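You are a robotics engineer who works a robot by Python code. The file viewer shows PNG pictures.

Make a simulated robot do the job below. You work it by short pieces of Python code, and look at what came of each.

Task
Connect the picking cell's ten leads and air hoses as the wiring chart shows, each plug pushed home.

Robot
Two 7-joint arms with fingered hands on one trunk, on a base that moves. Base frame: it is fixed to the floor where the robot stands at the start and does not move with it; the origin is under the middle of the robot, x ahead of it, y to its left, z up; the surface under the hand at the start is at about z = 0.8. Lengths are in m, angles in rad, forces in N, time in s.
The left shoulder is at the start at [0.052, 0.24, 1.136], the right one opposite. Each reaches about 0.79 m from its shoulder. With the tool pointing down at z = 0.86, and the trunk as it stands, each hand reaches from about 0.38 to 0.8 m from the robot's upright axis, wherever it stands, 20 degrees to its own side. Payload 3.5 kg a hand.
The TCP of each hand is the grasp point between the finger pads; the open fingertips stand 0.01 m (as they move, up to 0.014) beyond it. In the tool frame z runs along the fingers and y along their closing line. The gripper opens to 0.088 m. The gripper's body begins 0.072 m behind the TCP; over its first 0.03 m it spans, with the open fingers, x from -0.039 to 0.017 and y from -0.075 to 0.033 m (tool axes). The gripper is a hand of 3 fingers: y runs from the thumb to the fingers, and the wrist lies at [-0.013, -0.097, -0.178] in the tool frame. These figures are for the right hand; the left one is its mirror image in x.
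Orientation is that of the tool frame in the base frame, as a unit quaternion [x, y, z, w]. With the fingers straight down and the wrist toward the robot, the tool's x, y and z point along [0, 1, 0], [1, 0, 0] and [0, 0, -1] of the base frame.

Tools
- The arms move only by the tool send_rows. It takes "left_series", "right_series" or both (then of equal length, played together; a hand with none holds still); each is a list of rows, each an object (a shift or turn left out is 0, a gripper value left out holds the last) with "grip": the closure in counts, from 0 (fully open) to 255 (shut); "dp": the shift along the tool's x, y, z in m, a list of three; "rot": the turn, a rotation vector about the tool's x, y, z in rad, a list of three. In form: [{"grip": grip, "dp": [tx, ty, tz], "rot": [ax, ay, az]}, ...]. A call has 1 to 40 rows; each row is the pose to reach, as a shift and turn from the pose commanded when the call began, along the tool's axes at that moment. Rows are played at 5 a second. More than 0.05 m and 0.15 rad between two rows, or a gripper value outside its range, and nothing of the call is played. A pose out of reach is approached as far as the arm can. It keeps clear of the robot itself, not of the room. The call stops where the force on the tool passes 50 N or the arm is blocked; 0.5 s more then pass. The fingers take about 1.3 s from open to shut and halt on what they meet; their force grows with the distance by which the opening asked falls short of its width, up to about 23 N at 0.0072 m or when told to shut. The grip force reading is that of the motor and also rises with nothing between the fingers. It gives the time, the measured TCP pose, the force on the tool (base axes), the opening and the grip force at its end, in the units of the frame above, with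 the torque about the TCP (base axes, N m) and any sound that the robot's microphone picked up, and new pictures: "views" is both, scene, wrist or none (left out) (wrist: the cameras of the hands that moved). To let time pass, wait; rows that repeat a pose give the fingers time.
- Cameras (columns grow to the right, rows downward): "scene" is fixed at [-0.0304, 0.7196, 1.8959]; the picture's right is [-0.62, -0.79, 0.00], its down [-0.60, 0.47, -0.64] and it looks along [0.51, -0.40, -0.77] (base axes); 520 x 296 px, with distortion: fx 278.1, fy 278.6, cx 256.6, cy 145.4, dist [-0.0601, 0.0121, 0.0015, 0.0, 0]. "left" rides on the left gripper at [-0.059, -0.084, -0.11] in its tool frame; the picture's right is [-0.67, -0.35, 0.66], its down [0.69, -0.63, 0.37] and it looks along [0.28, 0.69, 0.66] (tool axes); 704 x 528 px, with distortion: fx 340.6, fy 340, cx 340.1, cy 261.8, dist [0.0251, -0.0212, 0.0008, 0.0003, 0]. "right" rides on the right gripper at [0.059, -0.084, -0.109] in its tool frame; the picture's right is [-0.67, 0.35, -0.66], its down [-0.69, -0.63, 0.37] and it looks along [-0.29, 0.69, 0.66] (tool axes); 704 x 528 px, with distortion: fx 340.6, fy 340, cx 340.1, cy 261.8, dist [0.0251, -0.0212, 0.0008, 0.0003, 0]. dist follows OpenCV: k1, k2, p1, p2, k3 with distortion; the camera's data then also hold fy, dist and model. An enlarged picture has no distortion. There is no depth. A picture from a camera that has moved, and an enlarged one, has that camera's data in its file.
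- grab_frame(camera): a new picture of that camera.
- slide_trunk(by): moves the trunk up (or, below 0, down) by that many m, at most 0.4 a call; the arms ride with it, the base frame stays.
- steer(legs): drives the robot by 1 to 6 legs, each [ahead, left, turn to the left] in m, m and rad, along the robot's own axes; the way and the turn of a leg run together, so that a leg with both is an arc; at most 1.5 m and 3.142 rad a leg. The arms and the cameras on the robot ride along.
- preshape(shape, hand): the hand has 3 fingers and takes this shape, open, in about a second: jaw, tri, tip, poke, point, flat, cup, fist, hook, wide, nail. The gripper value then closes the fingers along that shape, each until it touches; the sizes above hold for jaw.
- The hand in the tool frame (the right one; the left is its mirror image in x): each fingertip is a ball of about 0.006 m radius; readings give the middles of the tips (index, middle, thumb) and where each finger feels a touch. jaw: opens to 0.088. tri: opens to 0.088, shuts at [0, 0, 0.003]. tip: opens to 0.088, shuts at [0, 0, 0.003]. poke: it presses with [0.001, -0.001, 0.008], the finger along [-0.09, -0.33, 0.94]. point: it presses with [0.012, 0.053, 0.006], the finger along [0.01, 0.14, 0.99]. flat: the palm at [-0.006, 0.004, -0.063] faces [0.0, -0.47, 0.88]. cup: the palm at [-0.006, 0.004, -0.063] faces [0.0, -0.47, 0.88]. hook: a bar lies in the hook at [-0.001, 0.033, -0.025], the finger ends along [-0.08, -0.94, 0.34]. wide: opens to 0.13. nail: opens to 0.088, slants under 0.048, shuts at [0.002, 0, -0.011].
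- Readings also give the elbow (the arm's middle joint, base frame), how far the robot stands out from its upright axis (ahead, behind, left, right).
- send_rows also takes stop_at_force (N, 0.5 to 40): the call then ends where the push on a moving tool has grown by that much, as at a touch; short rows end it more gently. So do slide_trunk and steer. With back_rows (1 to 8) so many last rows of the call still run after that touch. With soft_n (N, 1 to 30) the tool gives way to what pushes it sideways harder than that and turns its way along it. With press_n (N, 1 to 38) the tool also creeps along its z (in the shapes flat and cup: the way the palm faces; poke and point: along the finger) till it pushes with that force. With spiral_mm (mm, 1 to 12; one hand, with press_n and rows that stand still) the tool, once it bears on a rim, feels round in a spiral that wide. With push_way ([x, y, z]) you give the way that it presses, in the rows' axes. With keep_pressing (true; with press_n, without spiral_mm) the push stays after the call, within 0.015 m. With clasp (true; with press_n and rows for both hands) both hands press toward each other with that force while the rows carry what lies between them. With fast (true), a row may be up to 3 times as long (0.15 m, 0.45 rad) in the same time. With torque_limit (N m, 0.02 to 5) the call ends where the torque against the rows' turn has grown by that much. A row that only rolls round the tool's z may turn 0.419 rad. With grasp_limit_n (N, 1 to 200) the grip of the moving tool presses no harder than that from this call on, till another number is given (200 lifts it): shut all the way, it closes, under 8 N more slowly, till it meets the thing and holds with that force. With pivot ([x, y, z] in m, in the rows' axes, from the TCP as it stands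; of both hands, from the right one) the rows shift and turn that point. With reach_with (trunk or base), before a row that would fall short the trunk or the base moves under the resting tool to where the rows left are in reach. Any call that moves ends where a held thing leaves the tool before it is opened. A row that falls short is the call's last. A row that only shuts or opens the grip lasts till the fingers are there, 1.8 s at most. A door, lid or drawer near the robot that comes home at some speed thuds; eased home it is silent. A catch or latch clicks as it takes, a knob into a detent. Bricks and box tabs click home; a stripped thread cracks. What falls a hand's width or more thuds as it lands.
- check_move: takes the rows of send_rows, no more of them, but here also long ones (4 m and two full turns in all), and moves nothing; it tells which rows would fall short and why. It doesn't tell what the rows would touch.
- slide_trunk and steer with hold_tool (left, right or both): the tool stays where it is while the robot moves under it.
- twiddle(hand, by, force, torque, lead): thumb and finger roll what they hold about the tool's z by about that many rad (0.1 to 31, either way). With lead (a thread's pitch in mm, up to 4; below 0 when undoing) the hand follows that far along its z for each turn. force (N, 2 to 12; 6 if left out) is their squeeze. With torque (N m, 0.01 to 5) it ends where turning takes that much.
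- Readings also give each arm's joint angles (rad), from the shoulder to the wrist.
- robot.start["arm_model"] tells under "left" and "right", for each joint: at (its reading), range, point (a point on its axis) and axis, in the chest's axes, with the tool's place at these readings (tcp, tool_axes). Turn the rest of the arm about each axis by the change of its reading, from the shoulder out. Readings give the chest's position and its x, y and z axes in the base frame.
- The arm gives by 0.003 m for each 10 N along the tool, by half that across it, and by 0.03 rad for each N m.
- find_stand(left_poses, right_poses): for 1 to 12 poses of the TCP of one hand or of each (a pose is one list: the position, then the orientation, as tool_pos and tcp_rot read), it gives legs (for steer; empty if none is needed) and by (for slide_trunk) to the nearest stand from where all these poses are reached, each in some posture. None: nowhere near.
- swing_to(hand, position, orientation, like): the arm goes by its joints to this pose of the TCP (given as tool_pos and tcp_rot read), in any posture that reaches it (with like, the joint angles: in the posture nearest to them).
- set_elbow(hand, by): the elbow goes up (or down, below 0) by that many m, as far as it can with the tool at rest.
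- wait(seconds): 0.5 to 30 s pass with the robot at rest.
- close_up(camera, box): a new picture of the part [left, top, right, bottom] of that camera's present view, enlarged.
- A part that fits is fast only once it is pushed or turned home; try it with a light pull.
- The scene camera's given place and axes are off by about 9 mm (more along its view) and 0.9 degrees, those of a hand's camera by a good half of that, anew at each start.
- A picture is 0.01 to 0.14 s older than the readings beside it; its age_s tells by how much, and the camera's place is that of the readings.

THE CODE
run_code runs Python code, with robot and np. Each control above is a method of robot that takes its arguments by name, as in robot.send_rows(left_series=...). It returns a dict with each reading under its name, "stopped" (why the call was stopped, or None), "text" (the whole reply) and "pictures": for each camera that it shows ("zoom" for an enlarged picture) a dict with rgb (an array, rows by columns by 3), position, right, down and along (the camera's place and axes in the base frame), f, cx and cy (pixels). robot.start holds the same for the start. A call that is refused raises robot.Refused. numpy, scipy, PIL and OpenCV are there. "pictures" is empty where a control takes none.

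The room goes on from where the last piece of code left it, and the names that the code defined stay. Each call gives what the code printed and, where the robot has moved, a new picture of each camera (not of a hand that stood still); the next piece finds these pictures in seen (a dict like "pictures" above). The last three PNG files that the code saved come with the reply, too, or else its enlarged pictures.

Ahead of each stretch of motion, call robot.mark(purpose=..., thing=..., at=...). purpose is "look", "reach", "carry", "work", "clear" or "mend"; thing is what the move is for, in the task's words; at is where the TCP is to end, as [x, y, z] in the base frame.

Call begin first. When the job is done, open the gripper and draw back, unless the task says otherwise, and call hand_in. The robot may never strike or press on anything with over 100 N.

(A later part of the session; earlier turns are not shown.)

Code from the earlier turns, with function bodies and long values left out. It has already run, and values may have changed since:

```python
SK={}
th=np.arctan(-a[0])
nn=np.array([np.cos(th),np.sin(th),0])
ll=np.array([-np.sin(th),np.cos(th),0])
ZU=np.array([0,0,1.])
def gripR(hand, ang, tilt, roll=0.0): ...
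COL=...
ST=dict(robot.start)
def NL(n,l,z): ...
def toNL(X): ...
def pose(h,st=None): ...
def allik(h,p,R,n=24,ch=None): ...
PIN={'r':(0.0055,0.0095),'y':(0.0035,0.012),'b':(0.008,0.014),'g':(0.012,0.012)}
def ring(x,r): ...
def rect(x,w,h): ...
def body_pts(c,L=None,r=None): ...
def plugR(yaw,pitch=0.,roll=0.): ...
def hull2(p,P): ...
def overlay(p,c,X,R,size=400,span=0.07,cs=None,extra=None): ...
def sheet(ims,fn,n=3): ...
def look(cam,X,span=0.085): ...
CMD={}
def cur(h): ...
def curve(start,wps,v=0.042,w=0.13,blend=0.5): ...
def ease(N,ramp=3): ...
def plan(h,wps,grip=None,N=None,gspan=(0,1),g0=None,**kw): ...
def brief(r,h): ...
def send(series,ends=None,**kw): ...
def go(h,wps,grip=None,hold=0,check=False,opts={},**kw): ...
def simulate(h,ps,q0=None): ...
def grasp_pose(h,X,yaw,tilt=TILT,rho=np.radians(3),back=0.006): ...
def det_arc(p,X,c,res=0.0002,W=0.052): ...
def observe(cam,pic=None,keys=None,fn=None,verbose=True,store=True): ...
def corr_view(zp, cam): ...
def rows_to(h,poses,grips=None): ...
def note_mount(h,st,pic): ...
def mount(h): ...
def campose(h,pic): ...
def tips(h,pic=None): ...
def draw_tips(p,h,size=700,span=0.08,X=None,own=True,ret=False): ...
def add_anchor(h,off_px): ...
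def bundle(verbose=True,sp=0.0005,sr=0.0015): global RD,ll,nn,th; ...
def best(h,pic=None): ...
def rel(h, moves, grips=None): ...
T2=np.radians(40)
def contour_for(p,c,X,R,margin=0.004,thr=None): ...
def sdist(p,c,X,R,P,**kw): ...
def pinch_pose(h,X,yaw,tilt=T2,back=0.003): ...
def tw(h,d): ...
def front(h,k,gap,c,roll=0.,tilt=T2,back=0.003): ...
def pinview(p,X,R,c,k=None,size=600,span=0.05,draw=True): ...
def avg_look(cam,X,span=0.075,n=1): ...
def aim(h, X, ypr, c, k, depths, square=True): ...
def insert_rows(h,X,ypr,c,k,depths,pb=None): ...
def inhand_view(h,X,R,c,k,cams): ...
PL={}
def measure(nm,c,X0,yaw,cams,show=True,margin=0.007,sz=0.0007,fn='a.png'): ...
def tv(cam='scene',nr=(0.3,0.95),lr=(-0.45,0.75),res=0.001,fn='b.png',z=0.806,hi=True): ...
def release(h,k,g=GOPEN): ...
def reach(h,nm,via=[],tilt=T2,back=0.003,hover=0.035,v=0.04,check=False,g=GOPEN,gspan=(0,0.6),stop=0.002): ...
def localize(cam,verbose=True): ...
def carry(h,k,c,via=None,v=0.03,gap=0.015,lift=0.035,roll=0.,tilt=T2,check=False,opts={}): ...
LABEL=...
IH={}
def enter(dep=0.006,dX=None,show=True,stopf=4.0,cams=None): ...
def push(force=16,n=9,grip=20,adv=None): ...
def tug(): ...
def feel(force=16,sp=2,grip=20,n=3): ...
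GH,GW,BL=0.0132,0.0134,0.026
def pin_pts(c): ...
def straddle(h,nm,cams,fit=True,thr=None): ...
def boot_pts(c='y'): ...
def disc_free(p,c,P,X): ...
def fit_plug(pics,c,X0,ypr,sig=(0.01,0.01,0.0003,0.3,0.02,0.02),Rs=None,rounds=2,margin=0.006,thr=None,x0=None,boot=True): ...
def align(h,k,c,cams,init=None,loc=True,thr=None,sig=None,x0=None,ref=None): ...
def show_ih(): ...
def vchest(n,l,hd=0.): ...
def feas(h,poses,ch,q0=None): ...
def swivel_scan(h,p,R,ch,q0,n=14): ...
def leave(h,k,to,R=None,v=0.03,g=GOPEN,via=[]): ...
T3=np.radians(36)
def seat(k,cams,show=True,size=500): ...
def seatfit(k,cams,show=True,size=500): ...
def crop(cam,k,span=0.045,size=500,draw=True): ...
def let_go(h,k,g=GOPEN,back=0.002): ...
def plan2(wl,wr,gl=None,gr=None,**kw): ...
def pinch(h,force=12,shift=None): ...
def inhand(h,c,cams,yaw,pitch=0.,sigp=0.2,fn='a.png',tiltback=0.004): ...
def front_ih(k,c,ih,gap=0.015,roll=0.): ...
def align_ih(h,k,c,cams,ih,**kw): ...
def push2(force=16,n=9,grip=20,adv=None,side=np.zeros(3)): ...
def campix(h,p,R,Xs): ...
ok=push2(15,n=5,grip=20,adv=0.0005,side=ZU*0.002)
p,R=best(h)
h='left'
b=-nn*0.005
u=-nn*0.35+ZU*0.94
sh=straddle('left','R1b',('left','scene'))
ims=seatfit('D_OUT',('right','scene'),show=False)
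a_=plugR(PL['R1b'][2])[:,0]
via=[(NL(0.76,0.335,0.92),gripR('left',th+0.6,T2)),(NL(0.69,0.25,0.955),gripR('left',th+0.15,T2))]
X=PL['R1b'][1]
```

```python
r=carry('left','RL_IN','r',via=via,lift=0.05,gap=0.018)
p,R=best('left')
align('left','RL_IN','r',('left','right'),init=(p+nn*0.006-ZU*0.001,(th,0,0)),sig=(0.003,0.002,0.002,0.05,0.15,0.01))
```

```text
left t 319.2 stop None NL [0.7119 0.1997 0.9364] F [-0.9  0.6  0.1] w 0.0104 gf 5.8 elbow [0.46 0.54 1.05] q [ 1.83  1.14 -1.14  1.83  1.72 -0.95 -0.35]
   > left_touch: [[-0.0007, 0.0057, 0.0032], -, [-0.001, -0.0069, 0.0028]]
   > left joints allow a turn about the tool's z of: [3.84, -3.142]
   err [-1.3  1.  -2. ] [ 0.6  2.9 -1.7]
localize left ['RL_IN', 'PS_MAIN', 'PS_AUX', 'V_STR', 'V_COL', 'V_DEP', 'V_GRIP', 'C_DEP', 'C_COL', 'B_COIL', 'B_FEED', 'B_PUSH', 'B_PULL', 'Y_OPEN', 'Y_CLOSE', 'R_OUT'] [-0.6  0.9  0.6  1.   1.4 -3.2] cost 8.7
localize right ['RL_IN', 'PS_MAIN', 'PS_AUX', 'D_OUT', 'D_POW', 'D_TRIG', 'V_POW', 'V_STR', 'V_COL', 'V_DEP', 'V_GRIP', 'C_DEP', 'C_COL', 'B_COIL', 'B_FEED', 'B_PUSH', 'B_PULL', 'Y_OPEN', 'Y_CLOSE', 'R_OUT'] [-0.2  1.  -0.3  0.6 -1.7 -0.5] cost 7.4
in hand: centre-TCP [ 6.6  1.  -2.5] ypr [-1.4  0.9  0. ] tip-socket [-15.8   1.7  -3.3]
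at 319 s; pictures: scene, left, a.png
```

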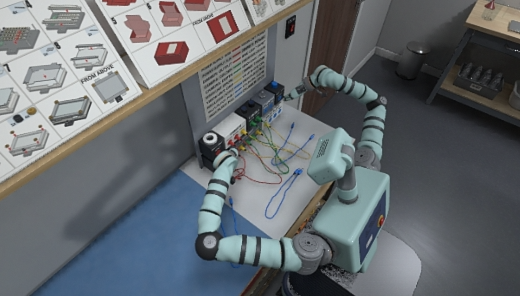

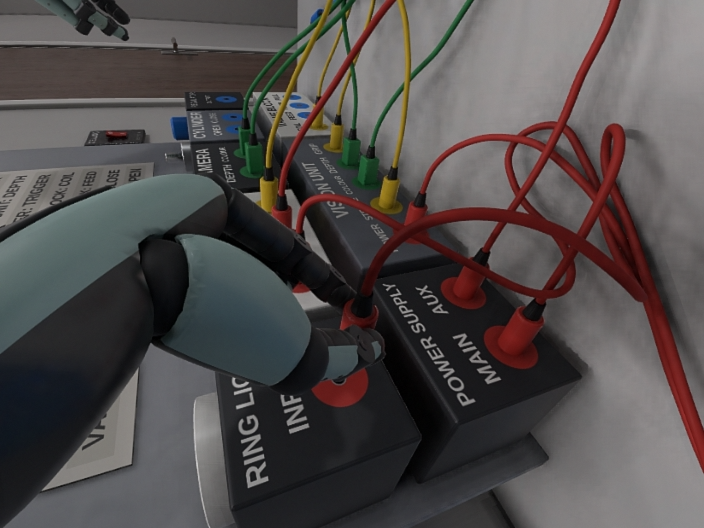

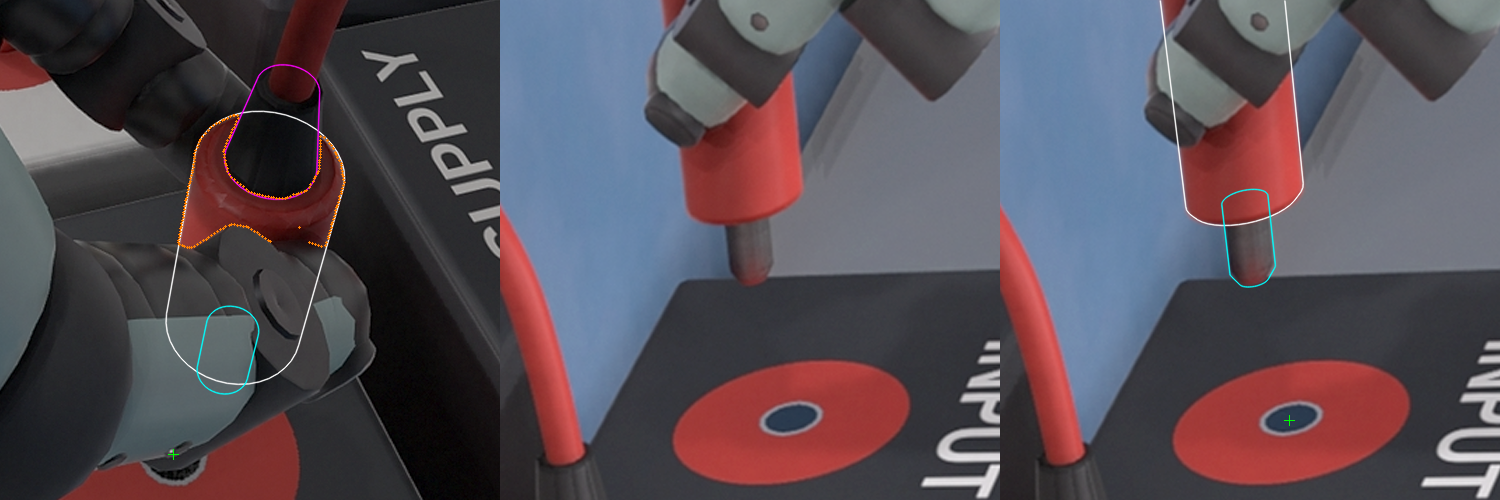

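```python
r=enter(dep=0.006,cams=['left','right'],show=False)
def held(h,k,cams,depth=None,fn='a.png'):
    c=COL[k]
    for cm in cams:
        if cm!='scene': localize(cm,verbose=False)
    dep=IH['depth'] if depth is None else depth
    X0=SK[k]-nn*(BL/2+PIN[c][1]-dep); pics=[look(cm,X0,0.075) for cm in cams]; pics=[corr_view(p,cm) for p,cm in zip(pics,cams) if p is not None]
    X,ypr,cs=fit_plug(pics,c,X0,(th,0,0),sig=(0.003,0.0015,0.0015,0.08,0.08,0.01),Rs=plugR(th),rounds=3,margin=0.003); Rp=plugR(*ypr)
    print(k,'shoulder - socket',np.round(toNL(X+Rp[:,0]*BL/2-SK[k])*1000,1),'tip',np.round(toNL(X+Rp[:,0]*(BL/2+PIN[c][1])-SK[k])*1000,1),'ypr',np.round(np.degrees(ypr-[th,0,0]),1))
    sheet([overlay(p,c,X,Rp,500,0.06,cs=cc) for p,cc in zip(pics,cs)],fn); return X,ypr
X,ypr=held('left','RL_IN',('left','right'))
```

```text
left t 321.5 stop None NL [0.7323 0.1983 0.942 ] F [-3.8 -0.4  0.5] w 0.0095 gf 12.4 elbow [0.46 0.53 1.04] q [ 1.85  1.09 -1.14  1.73  1.76 -0.98 -0.38]
   > left_touch: [[-0.0014, 0.007, 0.0026], -, [-0.0006, -0.007, 0.0025]]
   > left joints allow a turn about the tool's z of: [3.84, -3.142]
tip now [4.8 0.2 1.7] tips [-0.0016, 0.0092, 0.003] [-0.0011, -0.0106, 0.0013]
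RL_IN shoulder - socket [-7.2 -0.3  0.2] tip [2.3 0.1 0.2] ypr [2.2 0.  0. ]
at 321 s; pictures: scene, left, a.png
```

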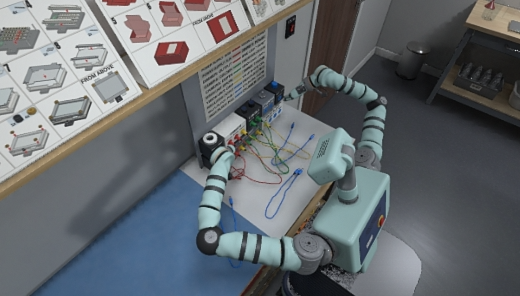

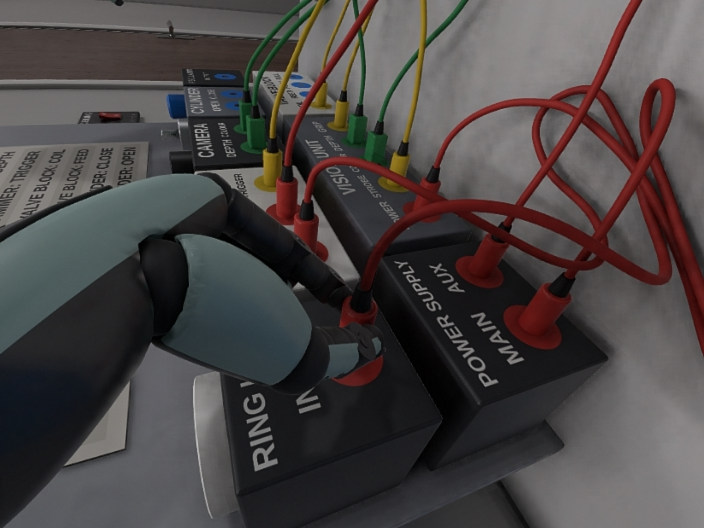

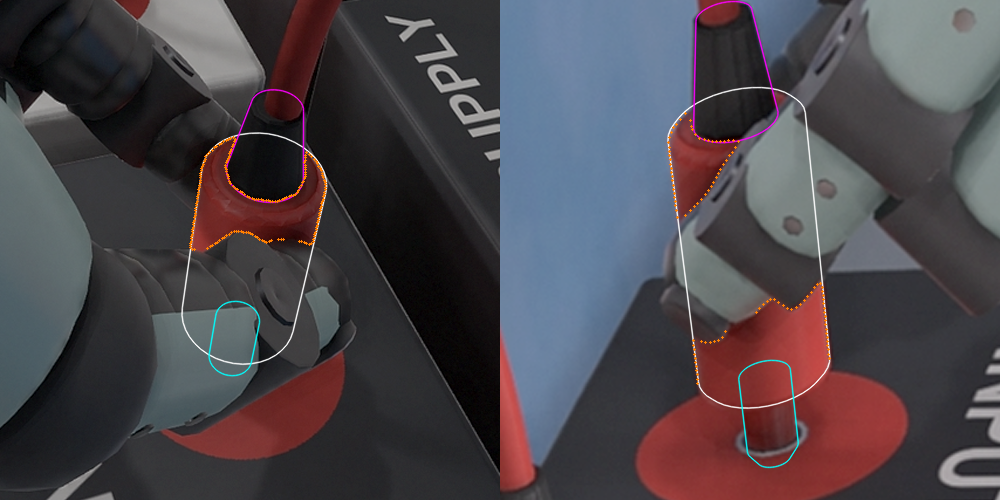

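```python
IH['depth']=0.0023
ok=push2(16,n=9,grip=17,side=ll*0.0021-ZU*0.0006); print(ok)
X,ypr=held('left','RL_IN',('left','right'),depth=0.009)
```

```text
left t 323.4 stop None NL [0.7413 0.1982 0.9427] F [-13.4  -1.1  -1.6] w 0.0093 gf 16.4 elbow [0.47 0.52 1.04] q [ 1.84  1.07 -1.13  1.67  1.78 -0.98 -0.43]
   > left_mean force: [-10.48, -3.81, -0.51]
   > left_touch: [[-0.0026, 0.0073, 0.0036], -, [-0.0021, -0.0068, 0.0017]]
   > right_mean force: [-0.19, 0.02, 0.13]
   > left joints allow a turn about the tool's z of: [3.84, -3.142]
   > heard: snap
TCP to face 15.1 tips [-0.0011, 0.0093, 0.0033] [-0.0021, -0.01, 0.0023]
True
RL_IN shoulder - socket [0.  0.3 0.5] tip [9.5 0.3 0.6] ypr [ 0.3  0.7 -0. ]
at 323 s; pictures: scene, left, a.png
```

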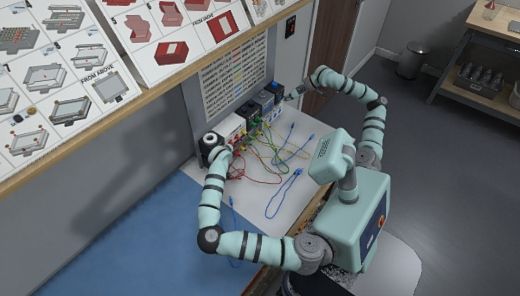

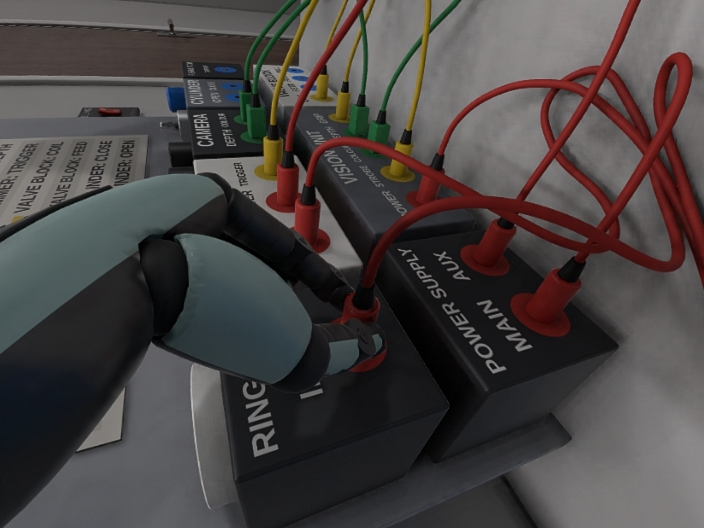

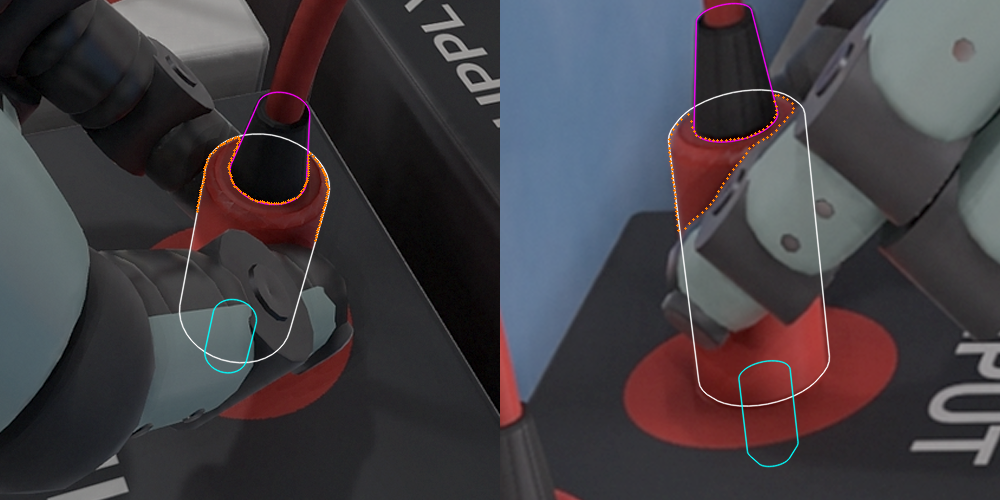

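```python
ims=measure('B3a','b',NL(0.6506,-0.2612,0.808),th+np.radians(-69),('scene',),show=False)
print(campix('left',NL(0.66,0.31,1.03),gripR('left',th+np.radians(8),T2),[SK[k]-nn*0.02 for k in ('B_PULL','B_FEED','Y_OPEN','R_OUT')]))
let_go('left','RL_IN')
c,X,yaw=PL['B3a']; pg,Rg=pinch_pose('right',X,yaw,T2,0.006)
CMD['left']=best('left'); CMD['right']=best('right')
wr=[(pg+ZU*0.05,Rg),(pg+ZU*0.005,Rg)]
wl=[(NL(0.66,0.31,1.03),gripR('left',th+np.radians(8),T2))]
ser,ends,psl,psr=plan2(wl,wr,gl=191,gr=191,v=0.04)
t=robot.check_move(left_series=ser['left'],right_series=ser['right'])['text']; print(len(ser['left']),t)
if 'every row is in reach' in t:
    robot.mark(purpose='reach',thing='blue air hose plug',at=[float(v) for v in pg])
    r=send(ser,ends)
    sh=straddle('right','B3a',('right','scene')); print(toNL(sh)*1000)
    localize('left'); sheet(seatfit('RL_IN',('left','scene'),show=False),'c.png')
```

```text
B3a NL [ 0.6505 -0.2608  0.808 ] yaw rel -69.3
([(325, 49), (341, 69), (289, 79), (271, 49)], array([0.534, 0.377, 1.076]))
left t 325.4 stop None NL [0.7279 0.1986 0.9602] F [-0.1 -0.1  0.1] w 0.0231 gf 0.0 elbow [0.46 0.53 1.05] q [ 1.88  1.1  -1.12  1.73  1.8  -1.02 -0.36]
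   > left joints allow a turn about the tool's z of: [3.84, -3.142]
11 every row is in reach
left fingertips at the last pose, as now bent (base frame): [[0.573, 0.448, 1.028], [0.545, 0.459, 1.065], [0.559, 0.48, 1.029]]
right fingertips at the last pose, as now bent (base frame): [[0.705, -0.081, 0.812], [0.676, -0.074, 0.849], [0.676, -0.1, 0.813]]
left t 328.0 stop None NL [0.6621 0.3114 1.0305] F [ 0.  -0.6 -0.2] w 0.0231 gf 0.0 elbow [0.37 0.61 1.09] q [ 1.92  1.52 -1.03  1.97  2.05 -1.13 -0.34]
   > left joints allow a turn about the tool's z of: [4.014, -1.92]
   > right joints allow a turn about the tool's z of: [3.142, -4.887]
   err [2.1 1.4 0.5] [-2.   3.8 -4.2]
right t 328.0 stop None NL [ 0.6481 -0.2536  0.8138] F [ 0.   0.  -0.5] w 0.0233 gf 0.1 elbow [ 0.32 -0.39  1.01] q [ 1.08  1.62 -0.83  2.19  1.04 -1.42  0.95]
   > left joints allow a turn about the tool's z of: [4.014, -1.92]
   > right joints allow a turn about the tool's z of: [3.142, -4.887]
   err [-0.3  1.6 -0.7] [0.3 6.1 0.5]
refit [ 0.6513 -0.2608  0.8068] -70.3
tips vs plug [[-5.8, 15.6, 4.4], [-5.5, -19.2, 5.4]] hand yaw -69.6
[ 3.2897 -3.7521  0.    ]
localize left ['RL_IN', 'PS_MAIN', 'PS_AUX', 'D_OUT', 'D_POW', 'D_TRIG', 'V_POW', 'V_STR', 'V_COL', 'V_DEP', 'V_GRIP', 'C_DEP', 'C_COL', 'B_COIL', 'B_FEED', 'B_PUSH', 'B_PULL', 'Y_OPEN', 'Y_CLOSE', 'R_OUT'] [-0.7 -0.4 -1.   1.6 -2.1 -0.8] cost 8.5
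RL_IN shoulder - socket [0.6 0.4 0.3] ypr [1.6 1.4 0. ]
at 328 s; pictures: scene, right, left, a.png, c.png
```

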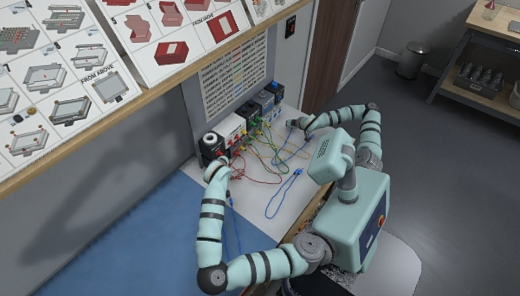

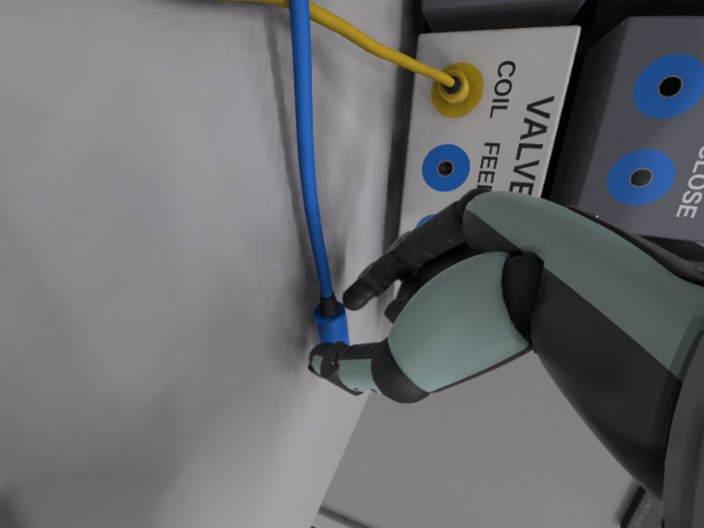

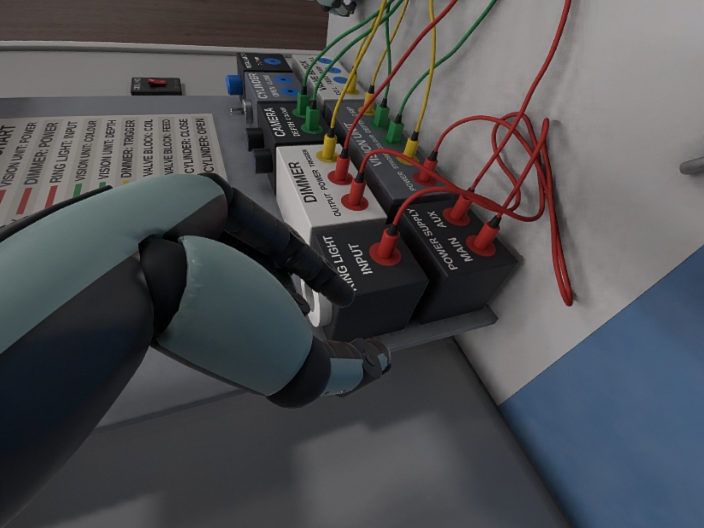

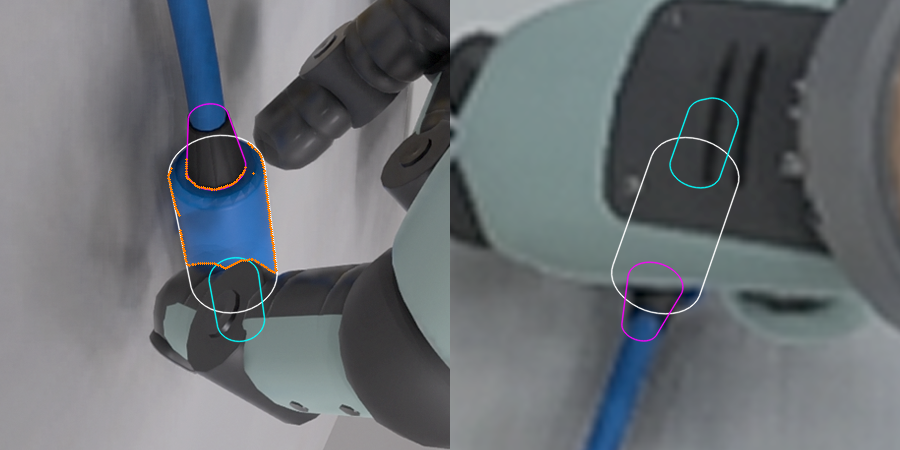

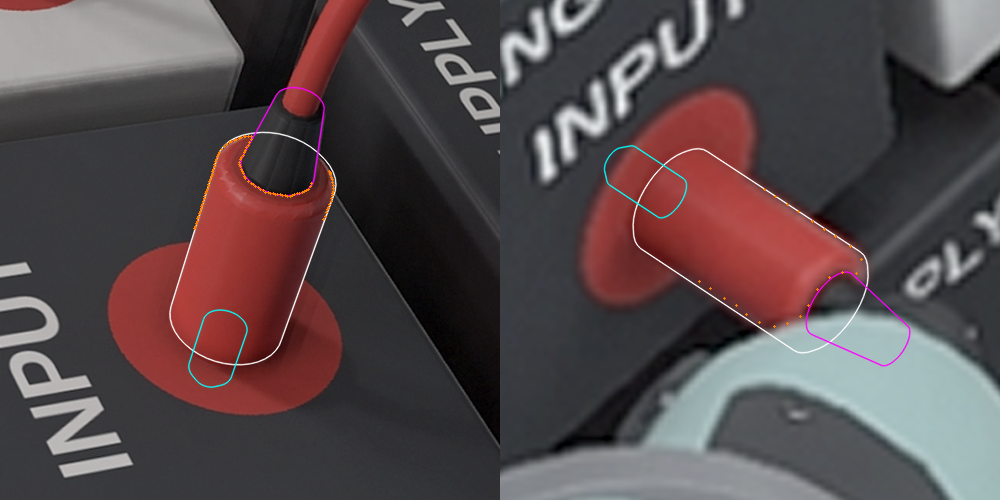

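```python
robot.mark(purpose='reach',thing='blue air hose plug',at=[float(v) for v in NL(0.650,-0.255,0.81)])
Rp=plugR(PL['B3a'][2])
r=pinch('right',shift=Rp@np.array([0.002,0.0013,0]))
via=[(NL(0.665,-0.19,0.925),gripR('right',th-0.45,T2))]
carry('right','Y_OPEN','b',via=via,gap=0.017,check=True)
X=PL['B3a'][1]
sheet([overlay(corr_view(look(cm,X,0.08),cm),'b',X,plugR(PL['B3a'][2]),450,0.07) for cm in ('right',)],'a.png')
```

```text
right t 330.4 stop None NL [ 0.6476 -0.2546  0.8089] F [ 0.2 -0.5  1.9] w 0.0124 gf 12.1 elbow [ 0.32 -0.39  1.01] q [ 1.07  1.61 -0.83  2.18  1.02 -1.41  0.95]
   > left_mean force: [-0.03, 0.0, -0.01]
   > right_mean force: [0.12, 0.06, 1.33]
   > right_touch: [[0.0001, 0.0078, 0.0041], -, [0.0001, -0.0063, 0.0015]]
   > right joints allow a turn about the tool's z of: [3.142, -4.887]
tips [[0.0, 0.0096, 0.0028], [-0.0068, -0.0028, -0.0478], [0.0007, -0.0103, 0.0021]]
12 rows; every row is in reach
right fingertips at the last pose, as now bent (base frame): [[0.725, 0.039, 0.935], [0.701, 0.02, 0.979], [0.729, 0.019, 0.936]]
(array([ 1.33  ,  1.5037, -0.6688,  1.7198,  2.2509, -1.0893, -1.0107]), np.float64(2.185390548047438e-06), array([ 0.3563, -0.3728,  1.0145]))
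at 330 s; pictures: scene, right, a.png
```

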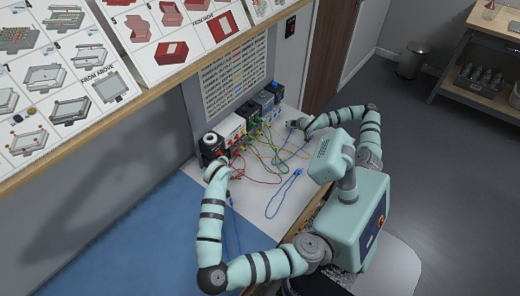

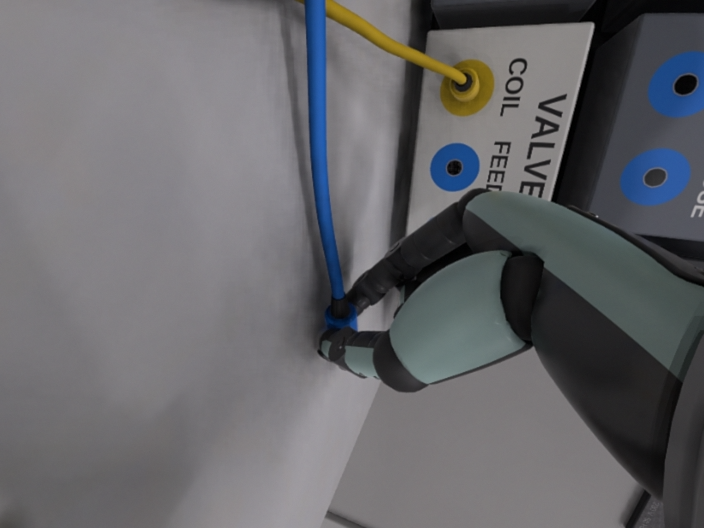

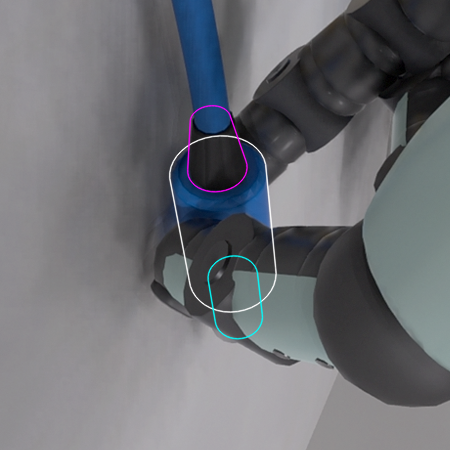

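```python
r=carry('right','Y_OPEN','b',via=via,gap=0.018)
tv(lr=(-0.42,0.55),nr=(0.33,0.95))
p,R=best('right')
align('right','Y_OPEN','b',('right','scene','left'),init=(p+nn*0.006-ZU*0.001,(th,0,0)),sig=(0.003,0.002,0.002,0.06,0.15,0.01))
```

```text
right t 333.2 stop None NL [ 0.7102 -0.1497  0.9372] F [ 0.8  1.  -0.2] w 0.0125 gf 11.9 elbow [ 0.35 -0.37  1.02] q [ 1.31  1.51 -0.66  1.73  2.25 -1.08 -1.02]
   > right_touch: [[0.0006, 0.0069, 0.0022], -, [-0.0004, -0.0056, 0.002]]
   > right joints allow a turn about the tool's z of: [0.524, -3.491]
   err [ 1.4 -0.1 -1.2] [ 1.7 -3.6 -1. ]
localize right ['RL_IN', 'PS_MAIN', 'PS_AUX', 'D_OUT', 'D_POW', 'D_TRIG', 'V_POW', 'V_STR', 'V_COL', 'V_DEP', 'V_GRIP', 'B_COIL', 'B_FEED', 'B_PUSH', 'Y_OPEN', 'Y_CLOSE'] [-1.3  0.8  0.2 -0.8  0.2 -2.3] cost 8.0
localize left ['RL_IN', 'PS_MAIN', 'PS_AUX', 'D_OUT', 'D_POW', 'D_TRIG', 'V_POW', 'V_STR', 'V_COL', 'V_DEP', 'V_GRIP', 'C_DEP', 'C_COL', 'B_COIL', 'B_FEED', 'B_PUSH', 'B_PULL', 'Y_OPEN', 'Y_CLOSE', 'R_OUT'] [-0.5 -0.3 -0.6  2.4  0.1  0.2] cost 7.5
in hand: centre-TCP [ 5.9  0.5 -2.3] ypr [-2.4  5.7  0. ] tip-socket [-14.3   0.4  -0. ]
at 334 s; pictures: scene, right, b.png, a.png
```

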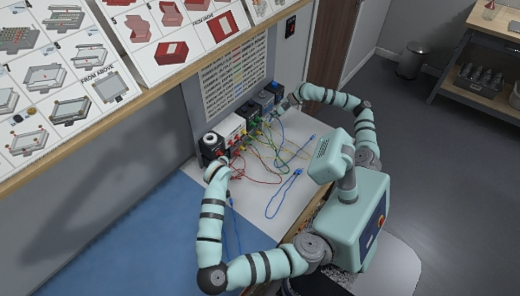

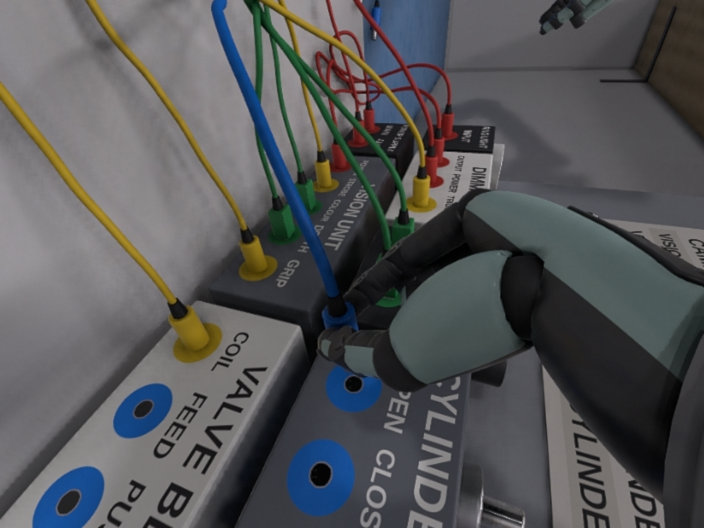

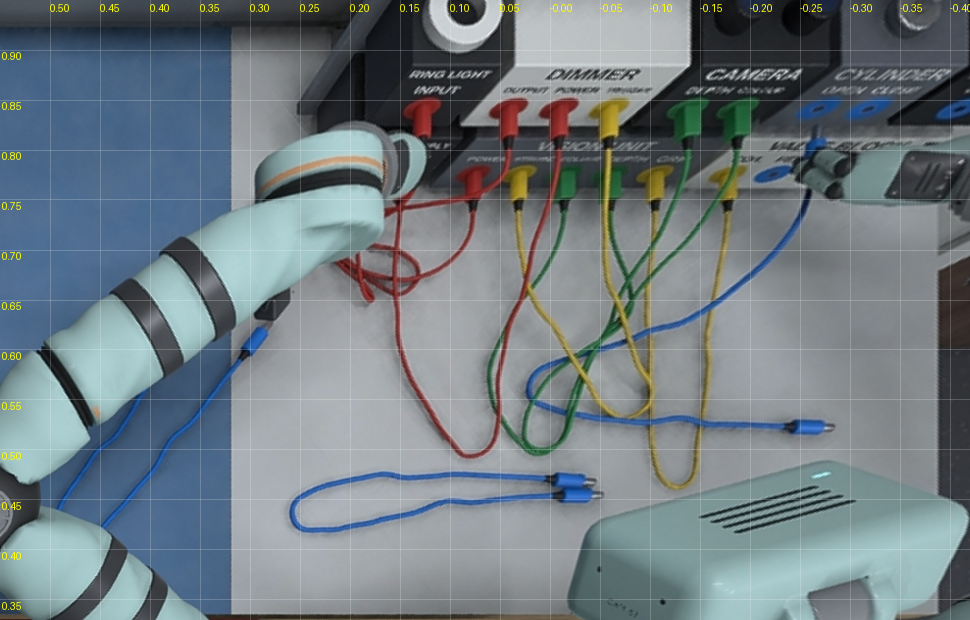

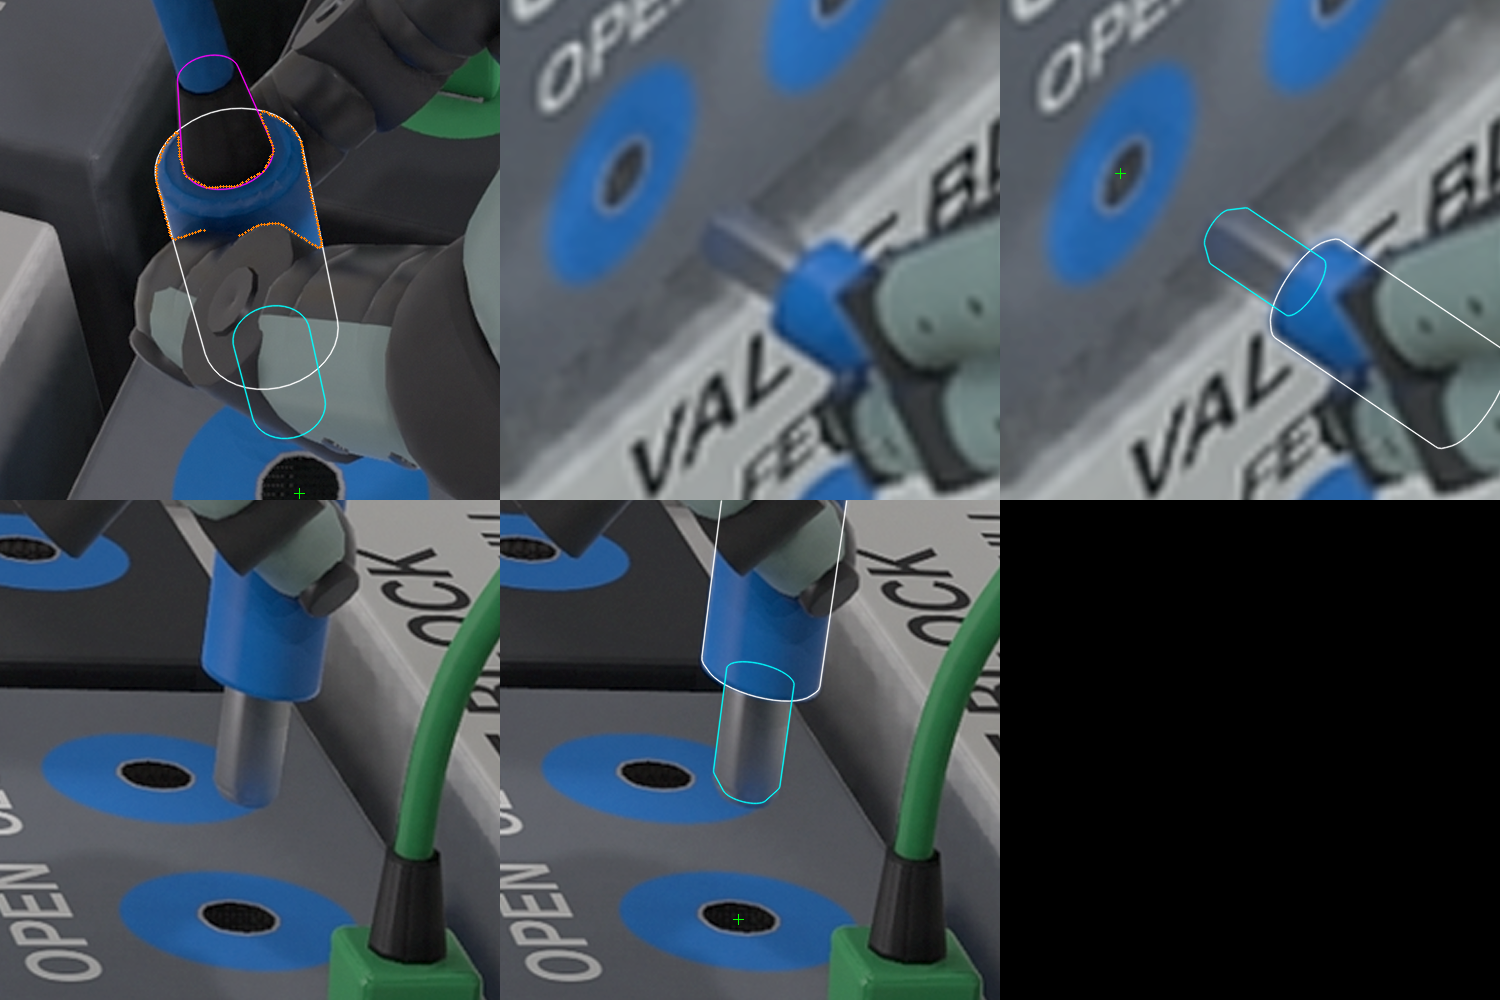

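```python
r=enter(dep=0.008,show=False)
X,ypr=held('right','Y_OPEN',('right','scene','left'))
```

```text
right t 336.0 stop None NL [ 0.7294 -0.1499  0.942 ] F [-3.8  1.5 -0.2] w 0.0126 gf 11.8 elbow [ 0.39 -0.35  1.01] q [ 1.44  1.39 -0.71  1.52  2.37 -1.32 -1.01]
   > right_touch: [[0.0003, 0.0071, 0.0025], -, [0.0012, -0.0056, 0.0016]]
   > right joints allow a turn about the tool's z of: [0.698, -3.316]
tip now [ 5.  -0.4  0.4] tips [0.0, 0.0096, 0.0028] [0.001, -0.0106, 0.0018]
Y_OPEN shoulder - socket [-9.5  0.1  0.2] tip [ 4.5 -0.1  0.1] ypr [-0.9 -0.4 -0. ]
at 336 s; pictures: scene, right, a.png
```

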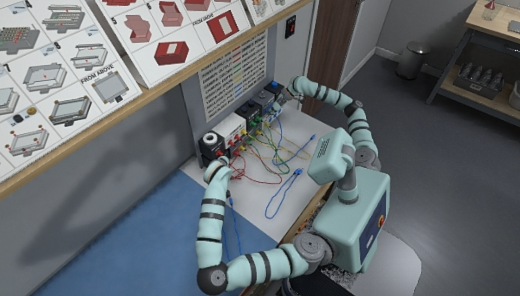

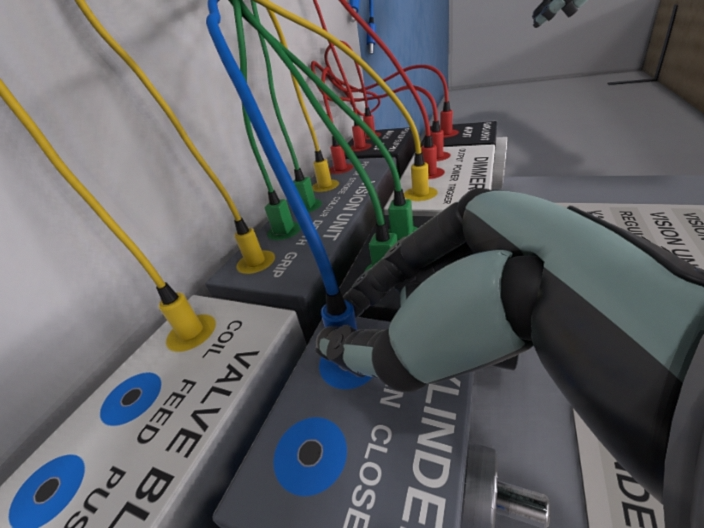

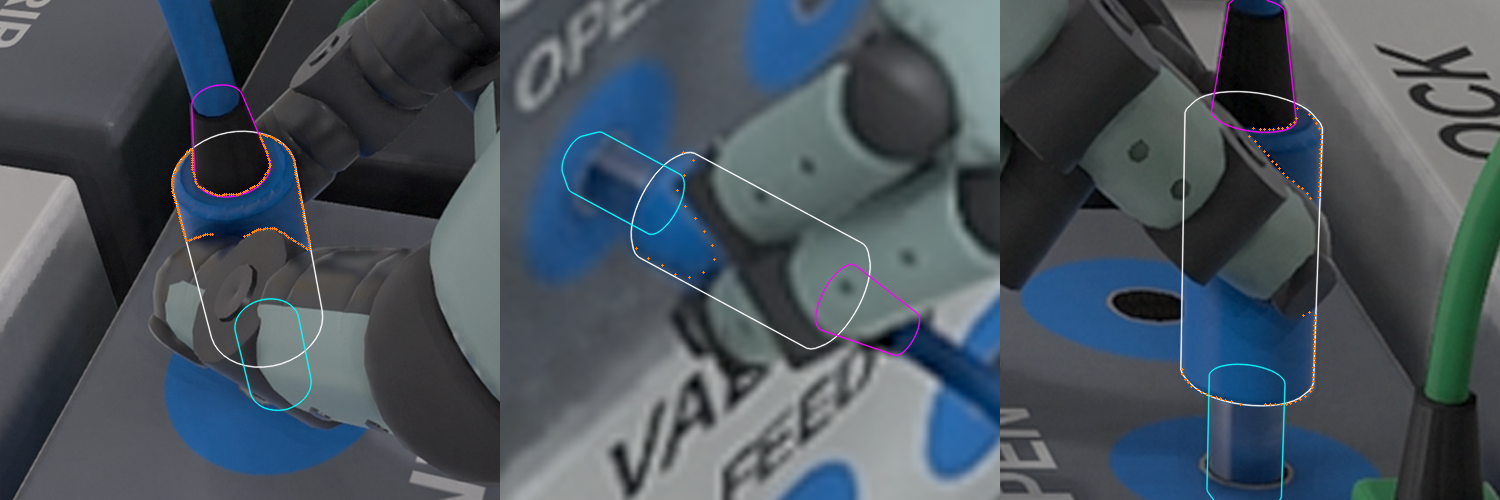

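```python
def drive(X,ypr,force=17,grip=18,n=10,cams=None):
    h,k,c=IH['h'],IH['k'],IH['c']; Rp=plugR(*ypr); IH['depth']=(X+Rp[:,0]*(BL/2+PIN[c][1])-SK[k])@nn
    s=1 if h=='left' else -1; L=0.025
    side=ll*(np.clip((ypr[0]-th)*L,-0.0015,0.0015)+s*0.001)+ZU*(np.clip(ypr[1]*L,-0.0015,0.0015)-0.0007); print('side',np.round(toNL(side)*1000,1))
    ok=push2(force,n=n,grip=grip,side=side); print('snap' if ok else 'NO SNAP')
    return ok,held(h,k,cams or (('right','scene','left') if h=='right' else ('left','right')),depth=PIN[c][1]-(0 if ok else 0.003))
ok,(X,ypr)=drive(X,ypr)
```

```text
side [ 0.  -1.4 -0.9]
right t 338.5 stop None NL [ 0.7411 -0.1515  0.9411] F [-13.    1.6   0.6] w 0.0126 gf 18.3 elbow [ 0.4  -0.34  1.01] q [ 1.47  1.35 -0.72  1.44  2.37 -1.35 -1.03]
   > left_mean force: [0.1, 0.32, 0.13]
   > right_mean force: [-10.77, -0.98, 0.16]
   > right_touch: [[0.0022, 0.0077, 0.003], -, [0.002, -0.0071, 0.0014]]
   > right joints allow a turn about the tool's z of: [0.873, -3.316]
   > heard: snap
TCP to face 15.8 tips [0.0013, 0.0106, 0.0028] [0.002, -0.0101, 0.0018]
snap
Y_OPEN shoulder - socket [-0.  -0.1  0. ] tip [14.   0.1  0.2] ypr [0.8 0.4 0. ]
at 339 s; pictures: scene, right, a.png
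```

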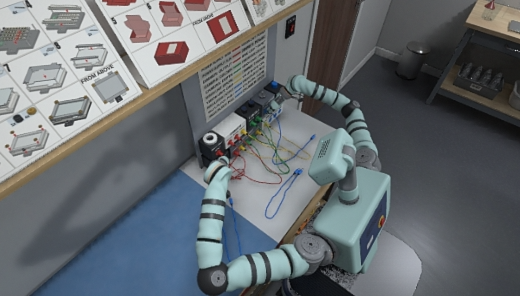

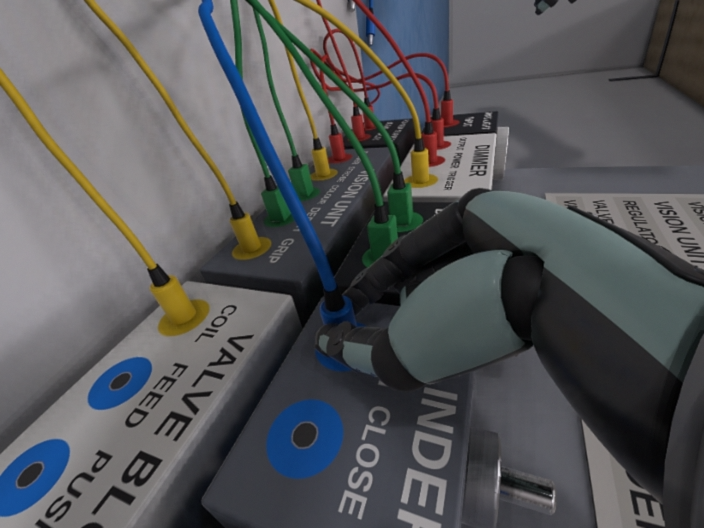

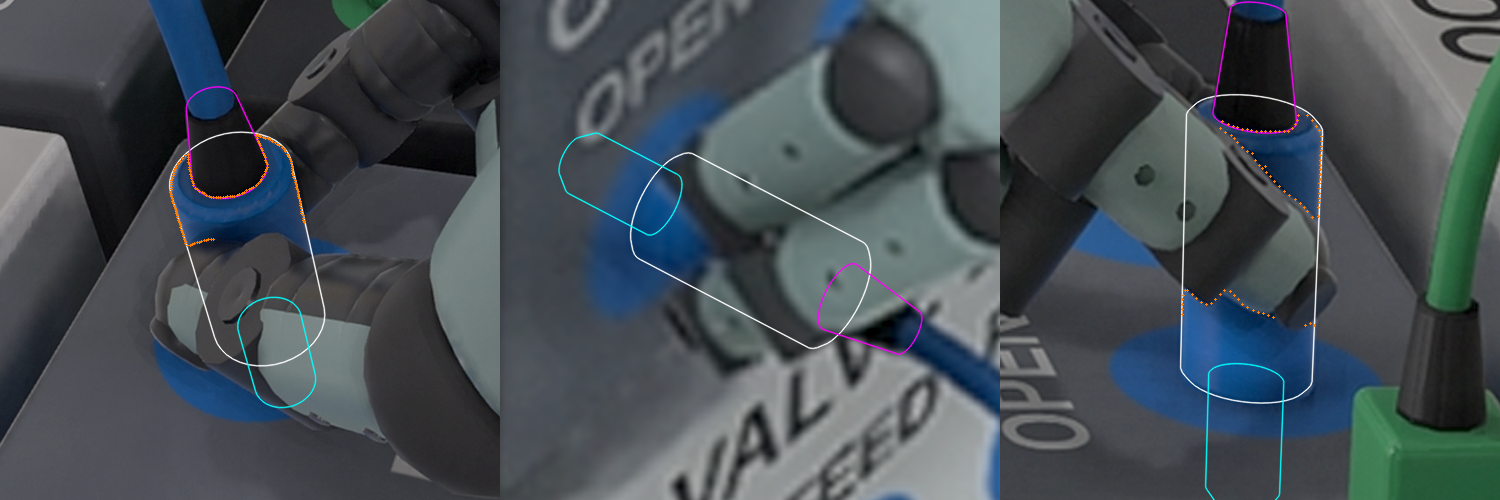

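```python
ims=measure('B3b','b',NL(0.522,-0.258,0.808),th+np.radians(-90),('scene',))
c,X,yaw=PL['B3b']
for tilt in (T2,T3):
    pg,Rg=pinch_pose('right',X,yaw,tilt,0.005); CMD['right']=best('right')
    wps=[(NL(0.70,-0.17,0.975),gripR('right',th-0.1,T2)),(NL(0.59,-0.24,0.92),gripR('right',th-0.9,tilt)),(pg+ZU*0.04,Rg),(pg+ZU*0.005,Rg)]
    rows,ps=plan('right',wps,v=0.04); print(len(rows),robot.check_move(right_series=rows)['text']); print(simulate('right',ps))
CMD.pop('right')
print(robot.start['arm_model']['right'].keys() if isinstance(robot.start['arm_model']['right'],dict) else '')
am=robot.start['arm_model']['right']; print([j['range'] for j in am['joints']] if 'joints' in am else am)
```

```text
B3b NL [ 0.52   -0.2563  0.8079] yaw rel -89.6
15 every row is in reach
right fingertips at the last pose, as now bent (base frame): [[0.58, -0.113, 0.809], [0.562, -0.091, 0.855], [0.56, -0.118, 0.81]]
(array([ 0.5058,  0.9241,  0.0002,  2.5133,  1.4956, -2.8623,  1.49  ]), np.float64(0.005434976430792254), array([ 0.284 , -0.3394,  0.8028]))
15 every row is in reach
right fingertips at the last pose, as now bent (base frame): [[0.58, -0.113, 0.809], [0.562, -0.093, 0.857], [0.56, -0.117, 0.81]]
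(array([ 0.4774,  1.1068,  0.0007,  2.5129,  1.4764, -2.5911,  1.4767]), np.float64(0.004129483729553932), array([ 0.2758, -0.3709,  0.847 ]))
dict_keys(['at', 'range', 'point', 'axis', 'slides', 'tcp', 'tool_axes'])
{'at': [2.46126, 0.79098, -1.38614, 1.5516, 2.3712, -1.96088, 1.94569], 'range': [[-1.15192, 2.96706], [-0.40143, 2.56563], [-2.56563, 2.56563], [0.03491, 2.51327], [-2.86234, 2.86234], [-2.86234, 2.86234], [-3.00197, 3.00197]], 'point': [[0.0373, -0.1748, 0.0006], [0.0497, -0.2318, 0.0344], [0.0997, -0.2543, 0.1062], [0.2206, -0.2788, 0.2796], [0.251, -0.1984, 0.3222], [0.2818, -0.0111, 0.364], [0.3212, -0.011, 0.3257]], 'axis': [[-0.0004, -0.9558, 0.294], [0.7788, -0.1848, -0.5995], [0.553, -0.2489, 0.7951], [-0.8199, 0.0071, 0.5725], [0.1587, 0.9635, 0.2155], [0.9206, 0.3162, 0.2292], [0.7164, 0.0017, -0.6977]], 'slides': [False, False, False, False, False, False, False], 'tcp': [0.4046, 0.002, 0.2031], 'tool_axes': [[0.0003, 1.0, 0.0028], [0.9884, -0.0007, 0.1522], [0.1522, 0.0027, -0.9883]]}
at 339 s; pictures: scene, a.png
```

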